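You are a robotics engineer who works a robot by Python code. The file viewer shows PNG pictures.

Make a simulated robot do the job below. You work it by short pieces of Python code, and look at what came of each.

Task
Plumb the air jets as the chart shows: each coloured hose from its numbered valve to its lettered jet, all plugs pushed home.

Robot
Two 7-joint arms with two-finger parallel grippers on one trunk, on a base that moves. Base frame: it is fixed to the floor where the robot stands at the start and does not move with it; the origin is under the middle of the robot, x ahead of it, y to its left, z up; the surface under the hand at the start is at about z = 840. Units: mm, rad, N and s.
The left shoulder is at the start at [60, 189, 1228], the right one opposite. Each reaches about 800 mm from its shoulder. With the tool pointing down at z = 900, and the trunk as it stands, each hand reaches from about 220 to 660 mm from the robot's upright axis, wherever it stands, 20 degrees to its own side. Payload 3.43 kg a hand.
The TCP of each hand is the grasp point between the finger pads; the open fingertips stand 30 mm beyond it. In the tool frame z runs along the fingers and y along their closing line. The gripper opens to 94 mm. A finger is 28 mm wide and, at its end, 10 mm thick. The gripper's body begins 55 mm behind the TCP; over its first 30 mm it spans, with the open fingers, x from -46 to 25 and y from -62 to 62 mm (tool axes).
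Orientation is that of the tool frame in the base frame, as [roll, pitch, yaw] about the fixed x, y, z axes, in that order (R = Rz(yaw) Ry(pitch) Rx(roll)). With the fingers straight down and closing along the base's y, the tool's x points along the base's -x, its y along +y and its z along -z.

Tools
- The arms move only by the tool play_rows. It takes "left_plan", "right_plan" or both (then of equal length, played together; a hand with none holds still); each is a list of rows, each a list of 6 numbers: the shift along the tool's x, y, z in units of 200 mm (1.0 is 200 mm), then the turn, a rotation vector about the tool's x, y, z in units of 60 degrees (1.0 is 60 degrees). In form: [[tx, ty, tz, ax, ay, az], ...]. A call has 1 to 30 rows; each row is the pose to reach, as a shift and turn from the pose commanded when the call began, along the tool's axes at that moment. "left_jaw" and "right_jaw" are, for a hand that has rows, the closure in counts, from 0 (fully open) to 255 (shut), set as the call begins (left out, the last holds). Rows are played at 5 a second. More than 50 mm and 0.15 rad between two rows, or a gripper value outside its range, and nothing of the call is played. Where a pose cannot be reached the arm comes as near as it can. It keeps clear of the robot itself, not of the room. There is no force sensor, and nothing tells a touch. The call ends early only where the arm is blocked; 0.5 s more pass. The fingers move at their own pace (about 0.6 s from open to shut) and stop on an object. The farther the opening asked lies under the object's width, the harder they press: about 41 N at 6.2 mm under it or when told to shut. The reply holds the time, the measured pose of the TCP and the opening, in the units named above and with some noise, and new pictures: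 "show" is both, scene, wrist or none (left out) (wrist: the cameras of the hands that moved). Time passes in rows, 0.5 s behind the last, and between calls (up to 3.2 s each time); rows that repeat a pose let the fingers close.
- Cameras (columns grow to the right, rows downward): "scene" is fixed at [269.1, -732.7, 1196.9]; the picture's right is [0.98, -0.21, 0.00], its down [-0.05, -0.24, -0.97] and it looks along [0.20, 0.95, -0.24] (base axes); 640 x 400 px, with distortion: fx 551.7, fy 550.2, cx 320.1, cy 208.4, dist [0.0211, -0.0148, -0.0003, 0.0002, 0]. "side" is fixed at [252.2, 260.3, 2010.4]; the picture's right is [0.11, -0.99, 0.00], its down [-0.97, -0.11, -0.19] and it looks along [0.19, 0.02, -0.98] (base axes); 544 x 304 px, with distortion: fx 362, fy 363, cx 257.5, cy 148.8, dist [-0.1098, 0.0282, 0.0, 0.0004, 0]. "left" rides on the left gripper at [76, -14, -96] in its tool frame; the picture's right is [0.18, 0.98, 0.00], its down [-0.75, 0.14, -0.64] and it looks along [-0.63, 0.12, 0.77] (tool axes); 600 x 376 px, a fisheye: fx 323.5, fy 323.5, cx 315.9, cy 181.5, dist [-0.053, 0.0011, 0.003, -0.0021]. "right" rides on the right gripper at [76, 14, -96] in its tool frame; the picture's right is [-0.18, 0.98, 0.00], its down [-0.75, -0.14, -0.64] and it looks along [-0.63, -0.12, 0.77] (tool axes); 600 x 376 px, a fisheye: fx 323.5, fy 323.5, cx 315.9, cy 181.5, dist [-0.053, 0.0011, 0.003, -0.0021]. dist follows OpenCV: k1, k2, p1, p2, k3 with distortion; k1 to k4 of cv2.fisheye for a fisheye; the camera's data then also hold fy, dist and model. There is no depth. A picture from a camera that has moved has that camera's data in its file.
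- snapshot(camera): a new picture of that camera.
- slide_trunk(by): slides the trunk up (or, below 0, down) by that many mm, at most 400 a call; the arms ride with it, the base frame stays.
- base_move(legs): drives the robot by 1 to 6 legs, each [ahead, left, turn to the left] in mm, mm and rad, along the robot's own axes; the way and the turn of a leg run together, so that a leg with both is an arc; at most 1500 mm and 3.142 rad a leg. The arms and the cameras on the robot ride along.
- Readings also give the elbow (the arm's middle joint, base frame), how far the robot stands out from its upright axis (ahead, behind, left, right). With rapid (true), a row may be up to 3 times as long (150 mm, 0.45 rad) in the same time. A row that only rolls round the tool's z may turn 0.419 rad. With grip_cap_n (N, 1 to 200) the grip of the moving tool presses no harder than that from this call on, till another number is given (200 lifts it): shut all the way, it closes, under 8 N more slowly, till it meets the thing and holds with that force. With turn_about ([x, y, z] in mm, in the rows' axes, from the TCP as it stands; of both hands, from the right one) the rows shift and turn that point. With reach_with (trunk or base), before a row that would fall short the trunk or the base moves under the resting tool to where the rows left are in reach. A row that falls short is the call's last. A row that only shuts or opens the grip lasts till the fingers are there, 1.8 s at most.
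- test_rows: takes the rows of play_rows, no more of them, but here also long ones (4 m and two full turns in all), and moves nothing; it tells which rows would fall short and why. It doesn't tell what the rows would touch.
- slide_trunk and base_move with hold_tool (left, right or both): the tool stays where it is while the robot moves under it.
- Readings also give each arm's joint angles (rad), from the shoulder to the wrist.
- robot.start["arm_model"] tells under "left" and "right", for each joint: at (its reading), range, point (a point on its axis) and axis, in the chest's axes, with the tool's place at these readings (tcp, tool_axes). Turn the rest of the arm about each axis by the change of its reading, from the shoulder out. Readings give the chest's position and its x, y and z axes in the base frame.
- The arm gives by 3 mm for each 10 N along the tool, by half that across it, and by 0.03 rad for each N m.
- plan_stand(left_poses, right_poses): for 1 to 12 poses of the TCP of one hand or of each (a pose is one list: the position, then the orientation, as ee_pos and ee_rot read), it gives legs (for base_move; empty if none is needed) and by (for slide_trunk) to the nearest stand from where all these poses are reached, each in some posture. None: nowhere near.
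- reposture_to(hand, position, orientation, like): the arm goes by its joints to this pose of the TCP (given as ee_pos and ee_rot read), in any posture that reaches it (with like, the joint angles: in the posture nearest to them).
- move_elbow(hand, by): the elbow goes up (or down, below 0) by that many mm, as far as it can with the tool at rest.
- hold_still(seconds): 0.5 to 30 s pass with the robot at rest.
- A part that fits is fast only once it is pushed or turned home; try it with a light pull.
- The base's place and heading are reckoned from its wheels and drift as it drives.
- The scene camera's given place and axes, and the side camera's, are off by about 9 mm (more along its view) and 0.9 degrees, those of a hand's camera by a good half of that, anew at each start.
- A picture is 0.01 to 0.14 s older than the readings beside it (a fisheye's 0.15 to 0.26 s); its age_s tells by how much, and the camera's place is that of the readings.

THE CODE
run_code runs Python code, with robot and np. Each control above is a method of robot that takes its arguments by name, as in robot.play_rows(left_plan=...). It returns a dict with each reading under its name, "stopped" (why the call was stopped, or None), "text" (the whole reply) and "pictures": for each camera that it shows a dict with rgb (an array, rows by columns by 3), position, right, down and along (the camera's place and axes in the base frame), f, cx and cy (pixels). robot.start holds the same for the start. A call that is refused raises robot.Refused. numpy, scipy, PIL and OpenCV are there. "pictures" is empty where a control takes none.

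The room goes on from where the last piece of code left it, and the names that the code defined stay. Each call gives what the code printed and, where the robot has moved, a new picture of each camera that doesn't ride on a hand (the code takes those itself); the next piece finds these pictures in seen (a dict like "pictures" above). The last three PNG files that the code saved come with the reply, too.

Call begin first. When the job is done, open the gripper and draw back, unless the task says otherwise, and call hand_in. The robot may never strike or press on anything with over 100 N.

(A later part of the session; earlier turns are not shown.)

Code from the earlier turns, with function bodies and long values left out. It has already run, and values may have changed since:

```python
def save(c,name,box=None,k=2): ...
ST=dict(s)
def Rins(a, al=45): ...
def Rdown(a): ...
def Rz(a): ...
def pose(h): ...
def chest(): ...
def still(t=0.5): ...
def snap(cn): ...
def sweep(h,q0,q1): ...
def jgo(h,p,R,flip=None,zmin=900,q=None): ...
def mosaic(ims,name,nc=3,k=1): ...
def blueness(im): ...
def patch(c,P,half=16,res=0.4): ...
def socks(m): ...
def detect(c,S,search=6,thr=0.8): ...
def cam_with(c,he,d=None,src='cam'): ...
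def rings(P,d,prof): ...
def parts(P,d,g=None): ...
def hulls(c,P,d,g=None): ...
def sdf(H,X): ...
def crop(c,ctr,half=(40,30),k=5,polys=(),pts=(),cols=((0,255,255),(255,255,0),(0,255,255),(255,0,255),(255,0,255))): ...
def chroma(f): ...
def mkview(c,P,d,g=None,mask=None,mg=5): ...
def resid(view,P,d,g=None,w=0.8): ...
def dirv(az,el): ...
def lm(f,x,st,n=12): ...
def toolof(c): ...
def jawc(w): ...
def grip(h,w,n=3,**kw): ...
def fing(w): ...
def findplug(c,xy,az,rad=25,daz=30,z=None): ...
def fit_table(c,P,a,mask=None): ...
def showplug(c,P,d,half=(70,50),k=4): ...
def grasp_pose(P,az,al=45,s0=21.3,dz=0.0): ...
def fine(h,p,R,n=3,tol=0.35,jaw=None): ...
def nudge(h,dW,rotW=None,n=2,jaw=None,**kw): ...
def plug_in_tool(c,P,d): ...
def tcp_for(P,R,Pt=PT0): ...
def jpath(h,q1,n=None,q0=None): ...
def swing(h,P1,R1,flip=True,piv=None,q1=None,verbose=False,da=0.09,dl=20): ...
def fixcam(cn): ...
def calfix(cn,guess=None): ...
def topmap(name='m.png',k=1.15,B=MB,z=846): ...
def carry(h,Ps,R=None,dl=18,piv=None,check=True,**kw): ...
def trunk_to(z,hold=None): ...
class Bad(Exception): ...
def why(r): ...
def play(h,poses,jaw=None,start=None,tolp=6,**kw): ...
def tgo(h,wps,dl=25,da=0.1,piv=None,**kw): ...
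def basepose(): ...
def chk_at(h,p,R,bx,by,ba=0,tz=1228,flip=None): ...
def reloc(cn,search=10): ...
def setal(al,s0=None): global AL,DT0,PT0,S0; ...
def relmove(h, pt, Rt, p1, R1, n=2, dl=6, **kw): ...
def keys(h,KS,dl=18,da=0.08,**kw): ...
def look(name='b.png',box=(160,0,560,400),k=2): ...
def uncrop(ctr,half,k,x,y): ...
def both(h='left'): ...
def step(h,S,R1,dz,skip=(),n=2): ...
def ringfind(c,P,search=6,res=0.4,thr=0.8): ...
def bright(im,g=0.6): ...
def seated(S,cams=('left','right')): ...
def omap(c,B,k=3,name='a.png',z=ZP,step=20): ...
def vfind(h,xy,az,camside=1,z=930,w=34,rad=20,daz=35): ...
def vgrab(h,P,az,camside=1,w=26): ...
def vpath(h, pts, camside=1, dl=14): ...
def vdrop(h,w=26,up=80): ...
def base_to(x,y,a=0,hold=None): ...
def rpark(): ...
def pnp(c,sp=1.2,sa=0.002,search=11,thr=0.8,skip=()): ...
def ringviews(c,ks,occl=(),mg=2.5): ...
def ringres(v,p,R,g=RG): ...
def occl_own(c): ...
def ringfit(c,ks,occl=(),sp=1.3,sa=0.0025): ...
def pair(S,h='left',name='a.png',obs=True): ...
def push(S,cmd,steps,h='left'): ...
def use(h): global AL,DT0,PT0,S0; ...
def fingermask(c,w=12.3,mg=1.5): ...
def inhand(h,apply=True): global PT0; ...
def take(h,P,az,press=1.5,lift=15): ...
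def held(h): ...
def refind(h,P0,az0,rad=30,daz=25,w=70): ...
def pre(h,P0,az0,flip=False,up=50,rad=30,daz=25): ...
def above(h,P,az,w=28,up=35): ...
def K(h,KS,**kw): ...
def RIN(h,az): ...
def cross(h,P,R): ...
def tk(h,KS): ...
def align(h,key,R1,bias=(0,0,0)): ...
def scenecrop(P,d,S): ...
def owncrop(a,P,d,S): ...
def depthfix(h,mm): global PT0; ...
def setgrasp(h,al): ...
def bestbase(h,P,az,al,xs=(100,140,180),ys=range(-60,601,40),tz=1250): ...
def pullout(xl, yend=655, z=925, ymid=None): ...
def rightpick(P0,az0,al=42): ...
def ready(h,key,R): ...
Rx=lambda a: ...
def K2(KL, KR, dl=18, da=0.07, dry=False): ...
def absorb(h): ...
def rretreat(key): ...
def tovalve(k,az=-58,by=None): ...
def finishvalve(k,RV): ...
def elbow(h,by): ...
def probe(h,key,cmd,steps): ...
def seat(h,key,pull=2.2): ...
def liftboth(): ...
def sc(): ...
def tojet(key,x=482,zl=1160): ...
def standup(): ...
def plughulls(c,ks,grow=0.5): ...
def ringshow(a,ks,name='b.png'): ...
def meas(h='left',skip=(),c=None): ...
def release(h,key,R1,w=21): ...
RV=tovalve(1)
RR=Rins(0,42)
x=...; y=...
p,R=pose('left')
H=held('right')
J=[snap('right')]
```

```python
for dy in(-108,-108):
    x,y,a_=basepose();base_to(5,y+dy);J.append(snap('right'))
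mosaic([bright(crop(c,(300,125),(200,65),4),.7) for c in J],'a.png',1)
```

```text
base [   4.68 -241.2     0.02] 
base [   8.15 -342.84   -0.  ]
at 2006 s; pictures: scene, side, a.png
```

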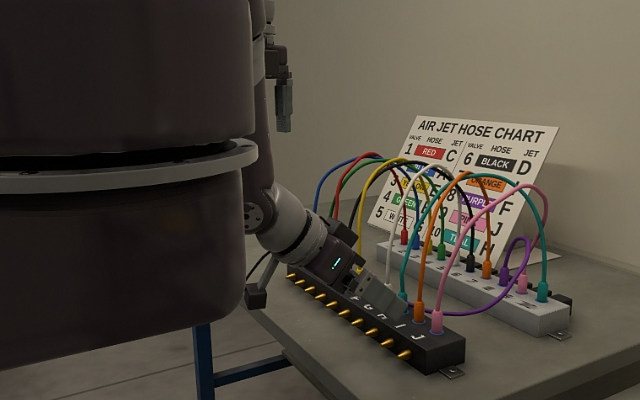

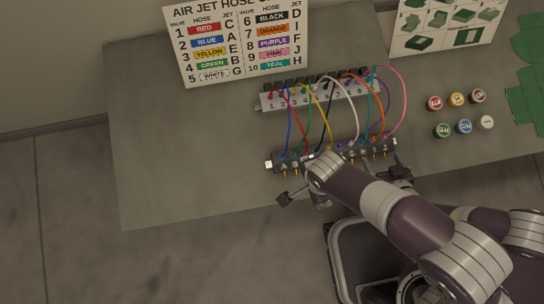

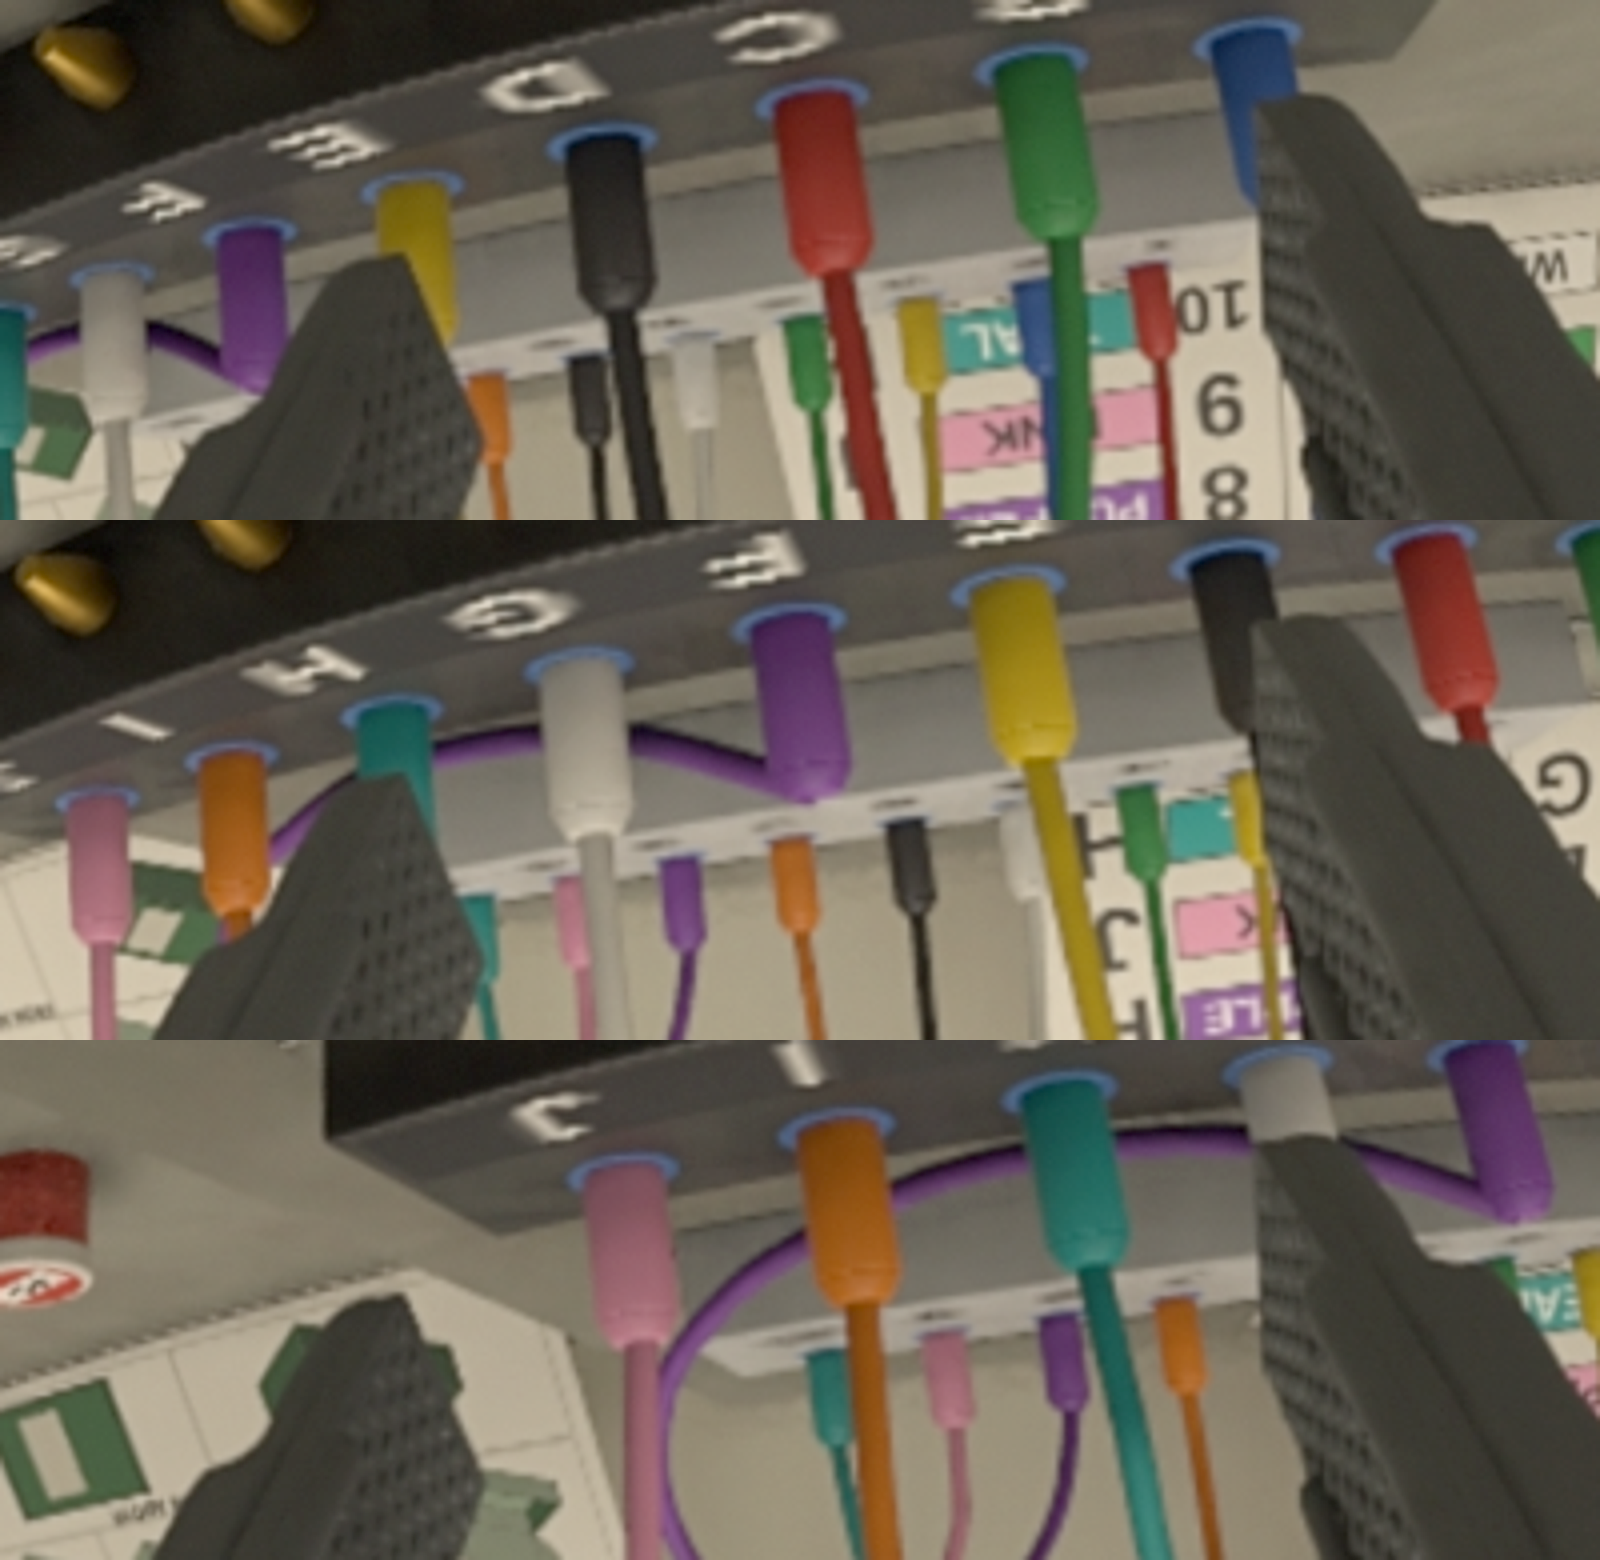

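```python
use('right');H=held('right')
K('right',[((425,H[1],950),RR),((415,H[1],1030),Rins(0,65)),((400,H[1]-20,1130),Rdown(180))],dl=20)
x,y,a_=basepose()
tgo('right',[((x+330,y-150,1160),Rdown(180))],dl=30)
base_to(-70,-100)
grip('right',94,2);grip('left',94,2);still(3)
print(pose('left')[0],pose('right')[0],ST['left_opening'],ST['right_opening'])
save(snap('scene'),'b.png',(270,100,590,400),4);topmap()
```

```text
right [ 401. -243. 1128.] [-0.71  0.45  0.37  1.39  0.01  0.93  0.7 ] span 288
base [ -75.03 -105.23    0.  ] 
[ 294.27  277.55 1149.58] [ 256.54 -251.25 1161.28] 94.1 94.0
at 2019 s; pictures: scene, side, b.png, m.png
```

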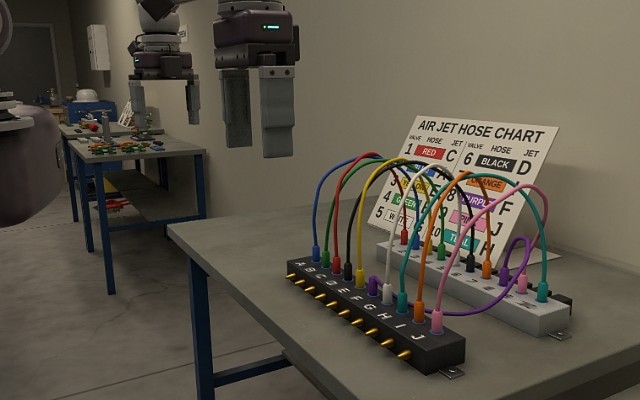

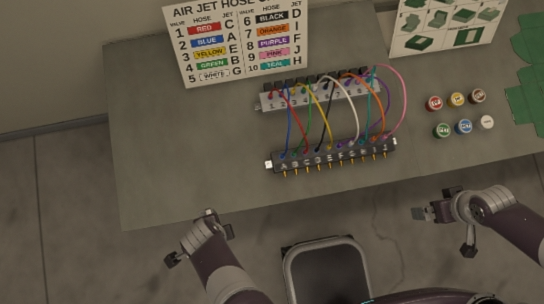

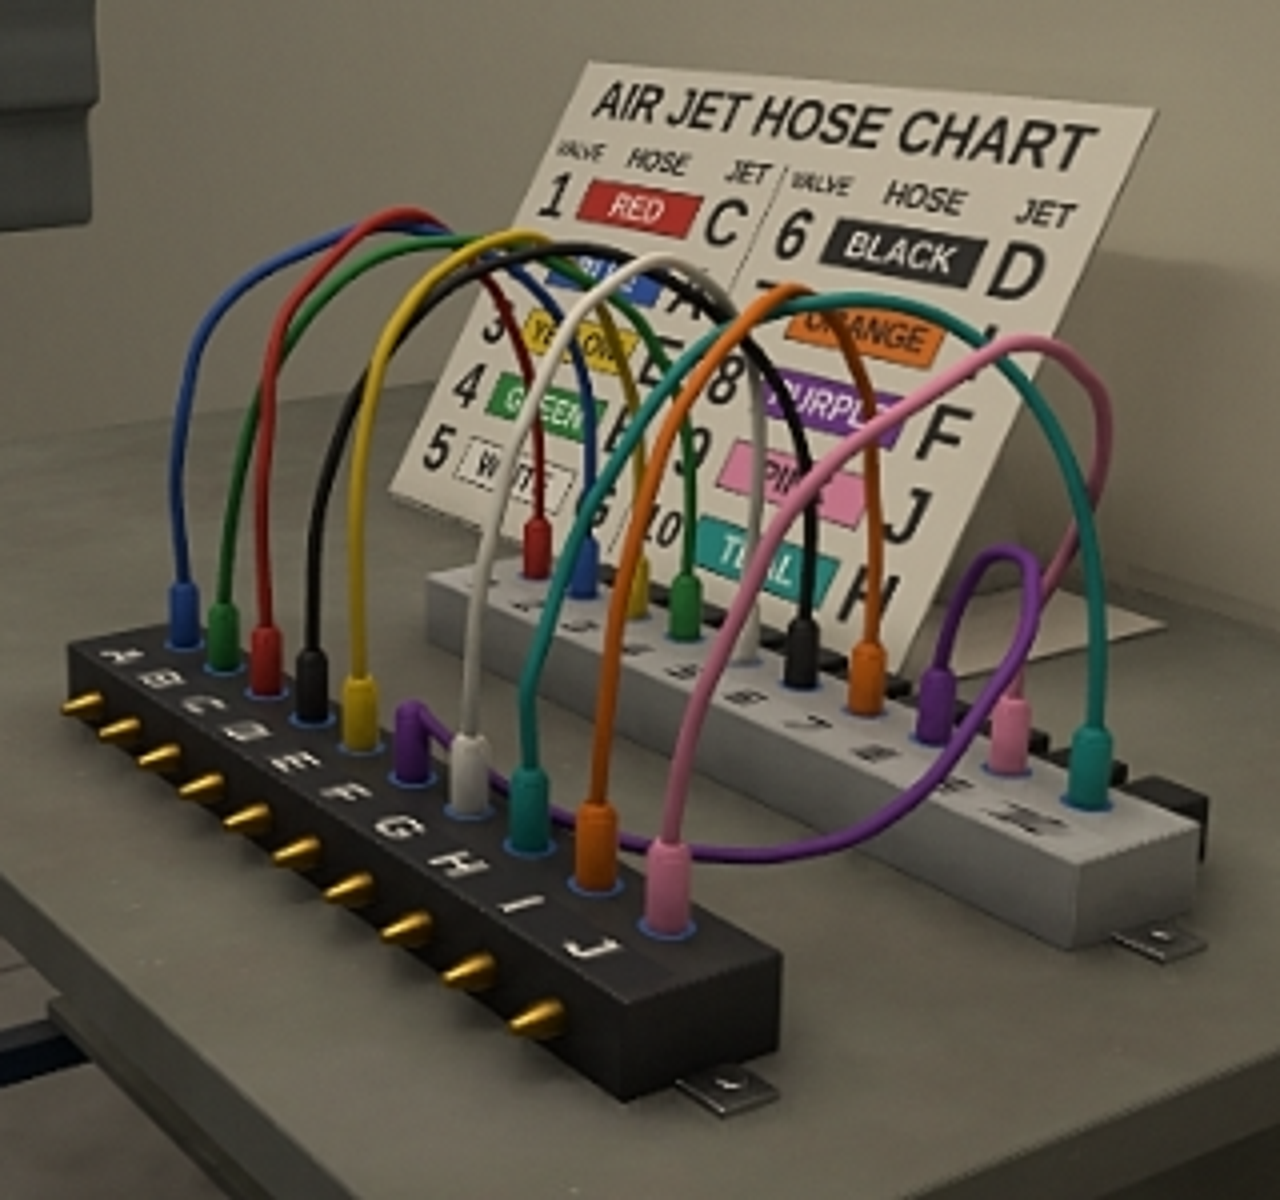

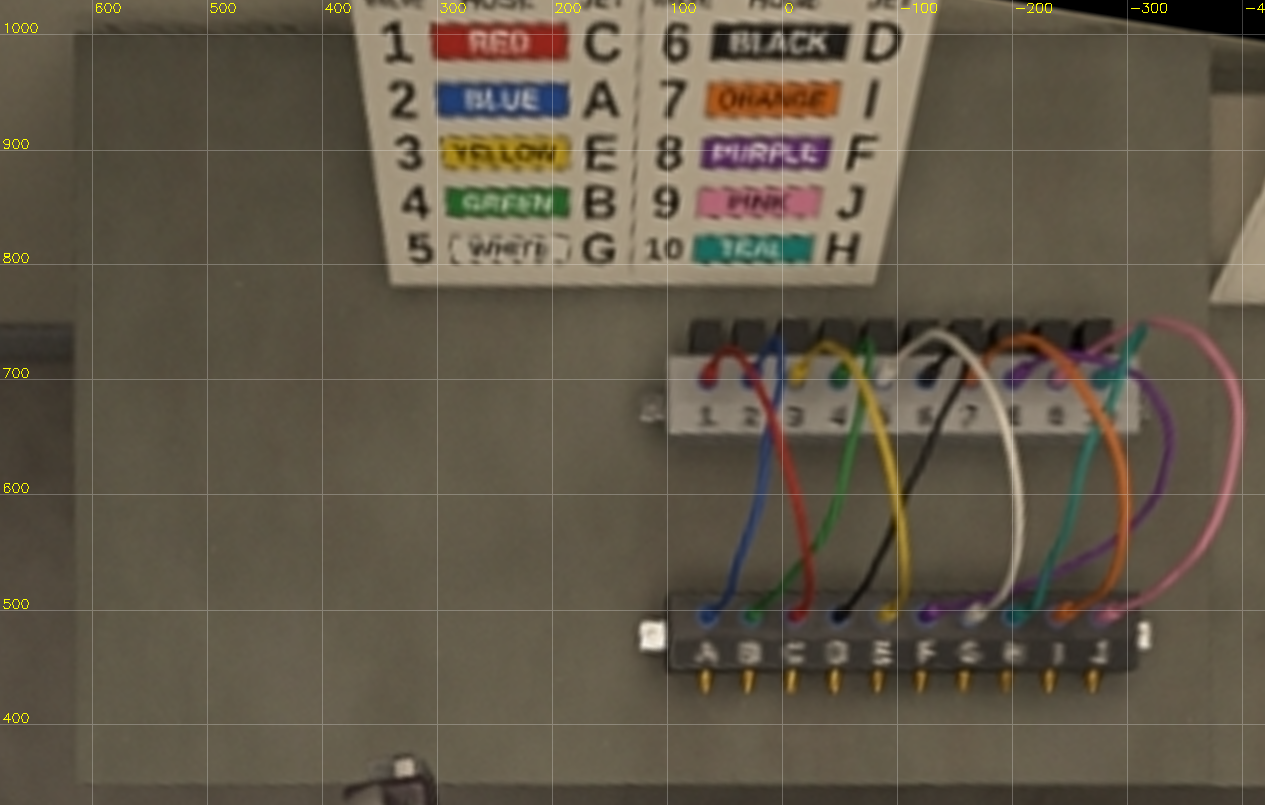

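Request:
hand_in()

```text
Handed in.
```

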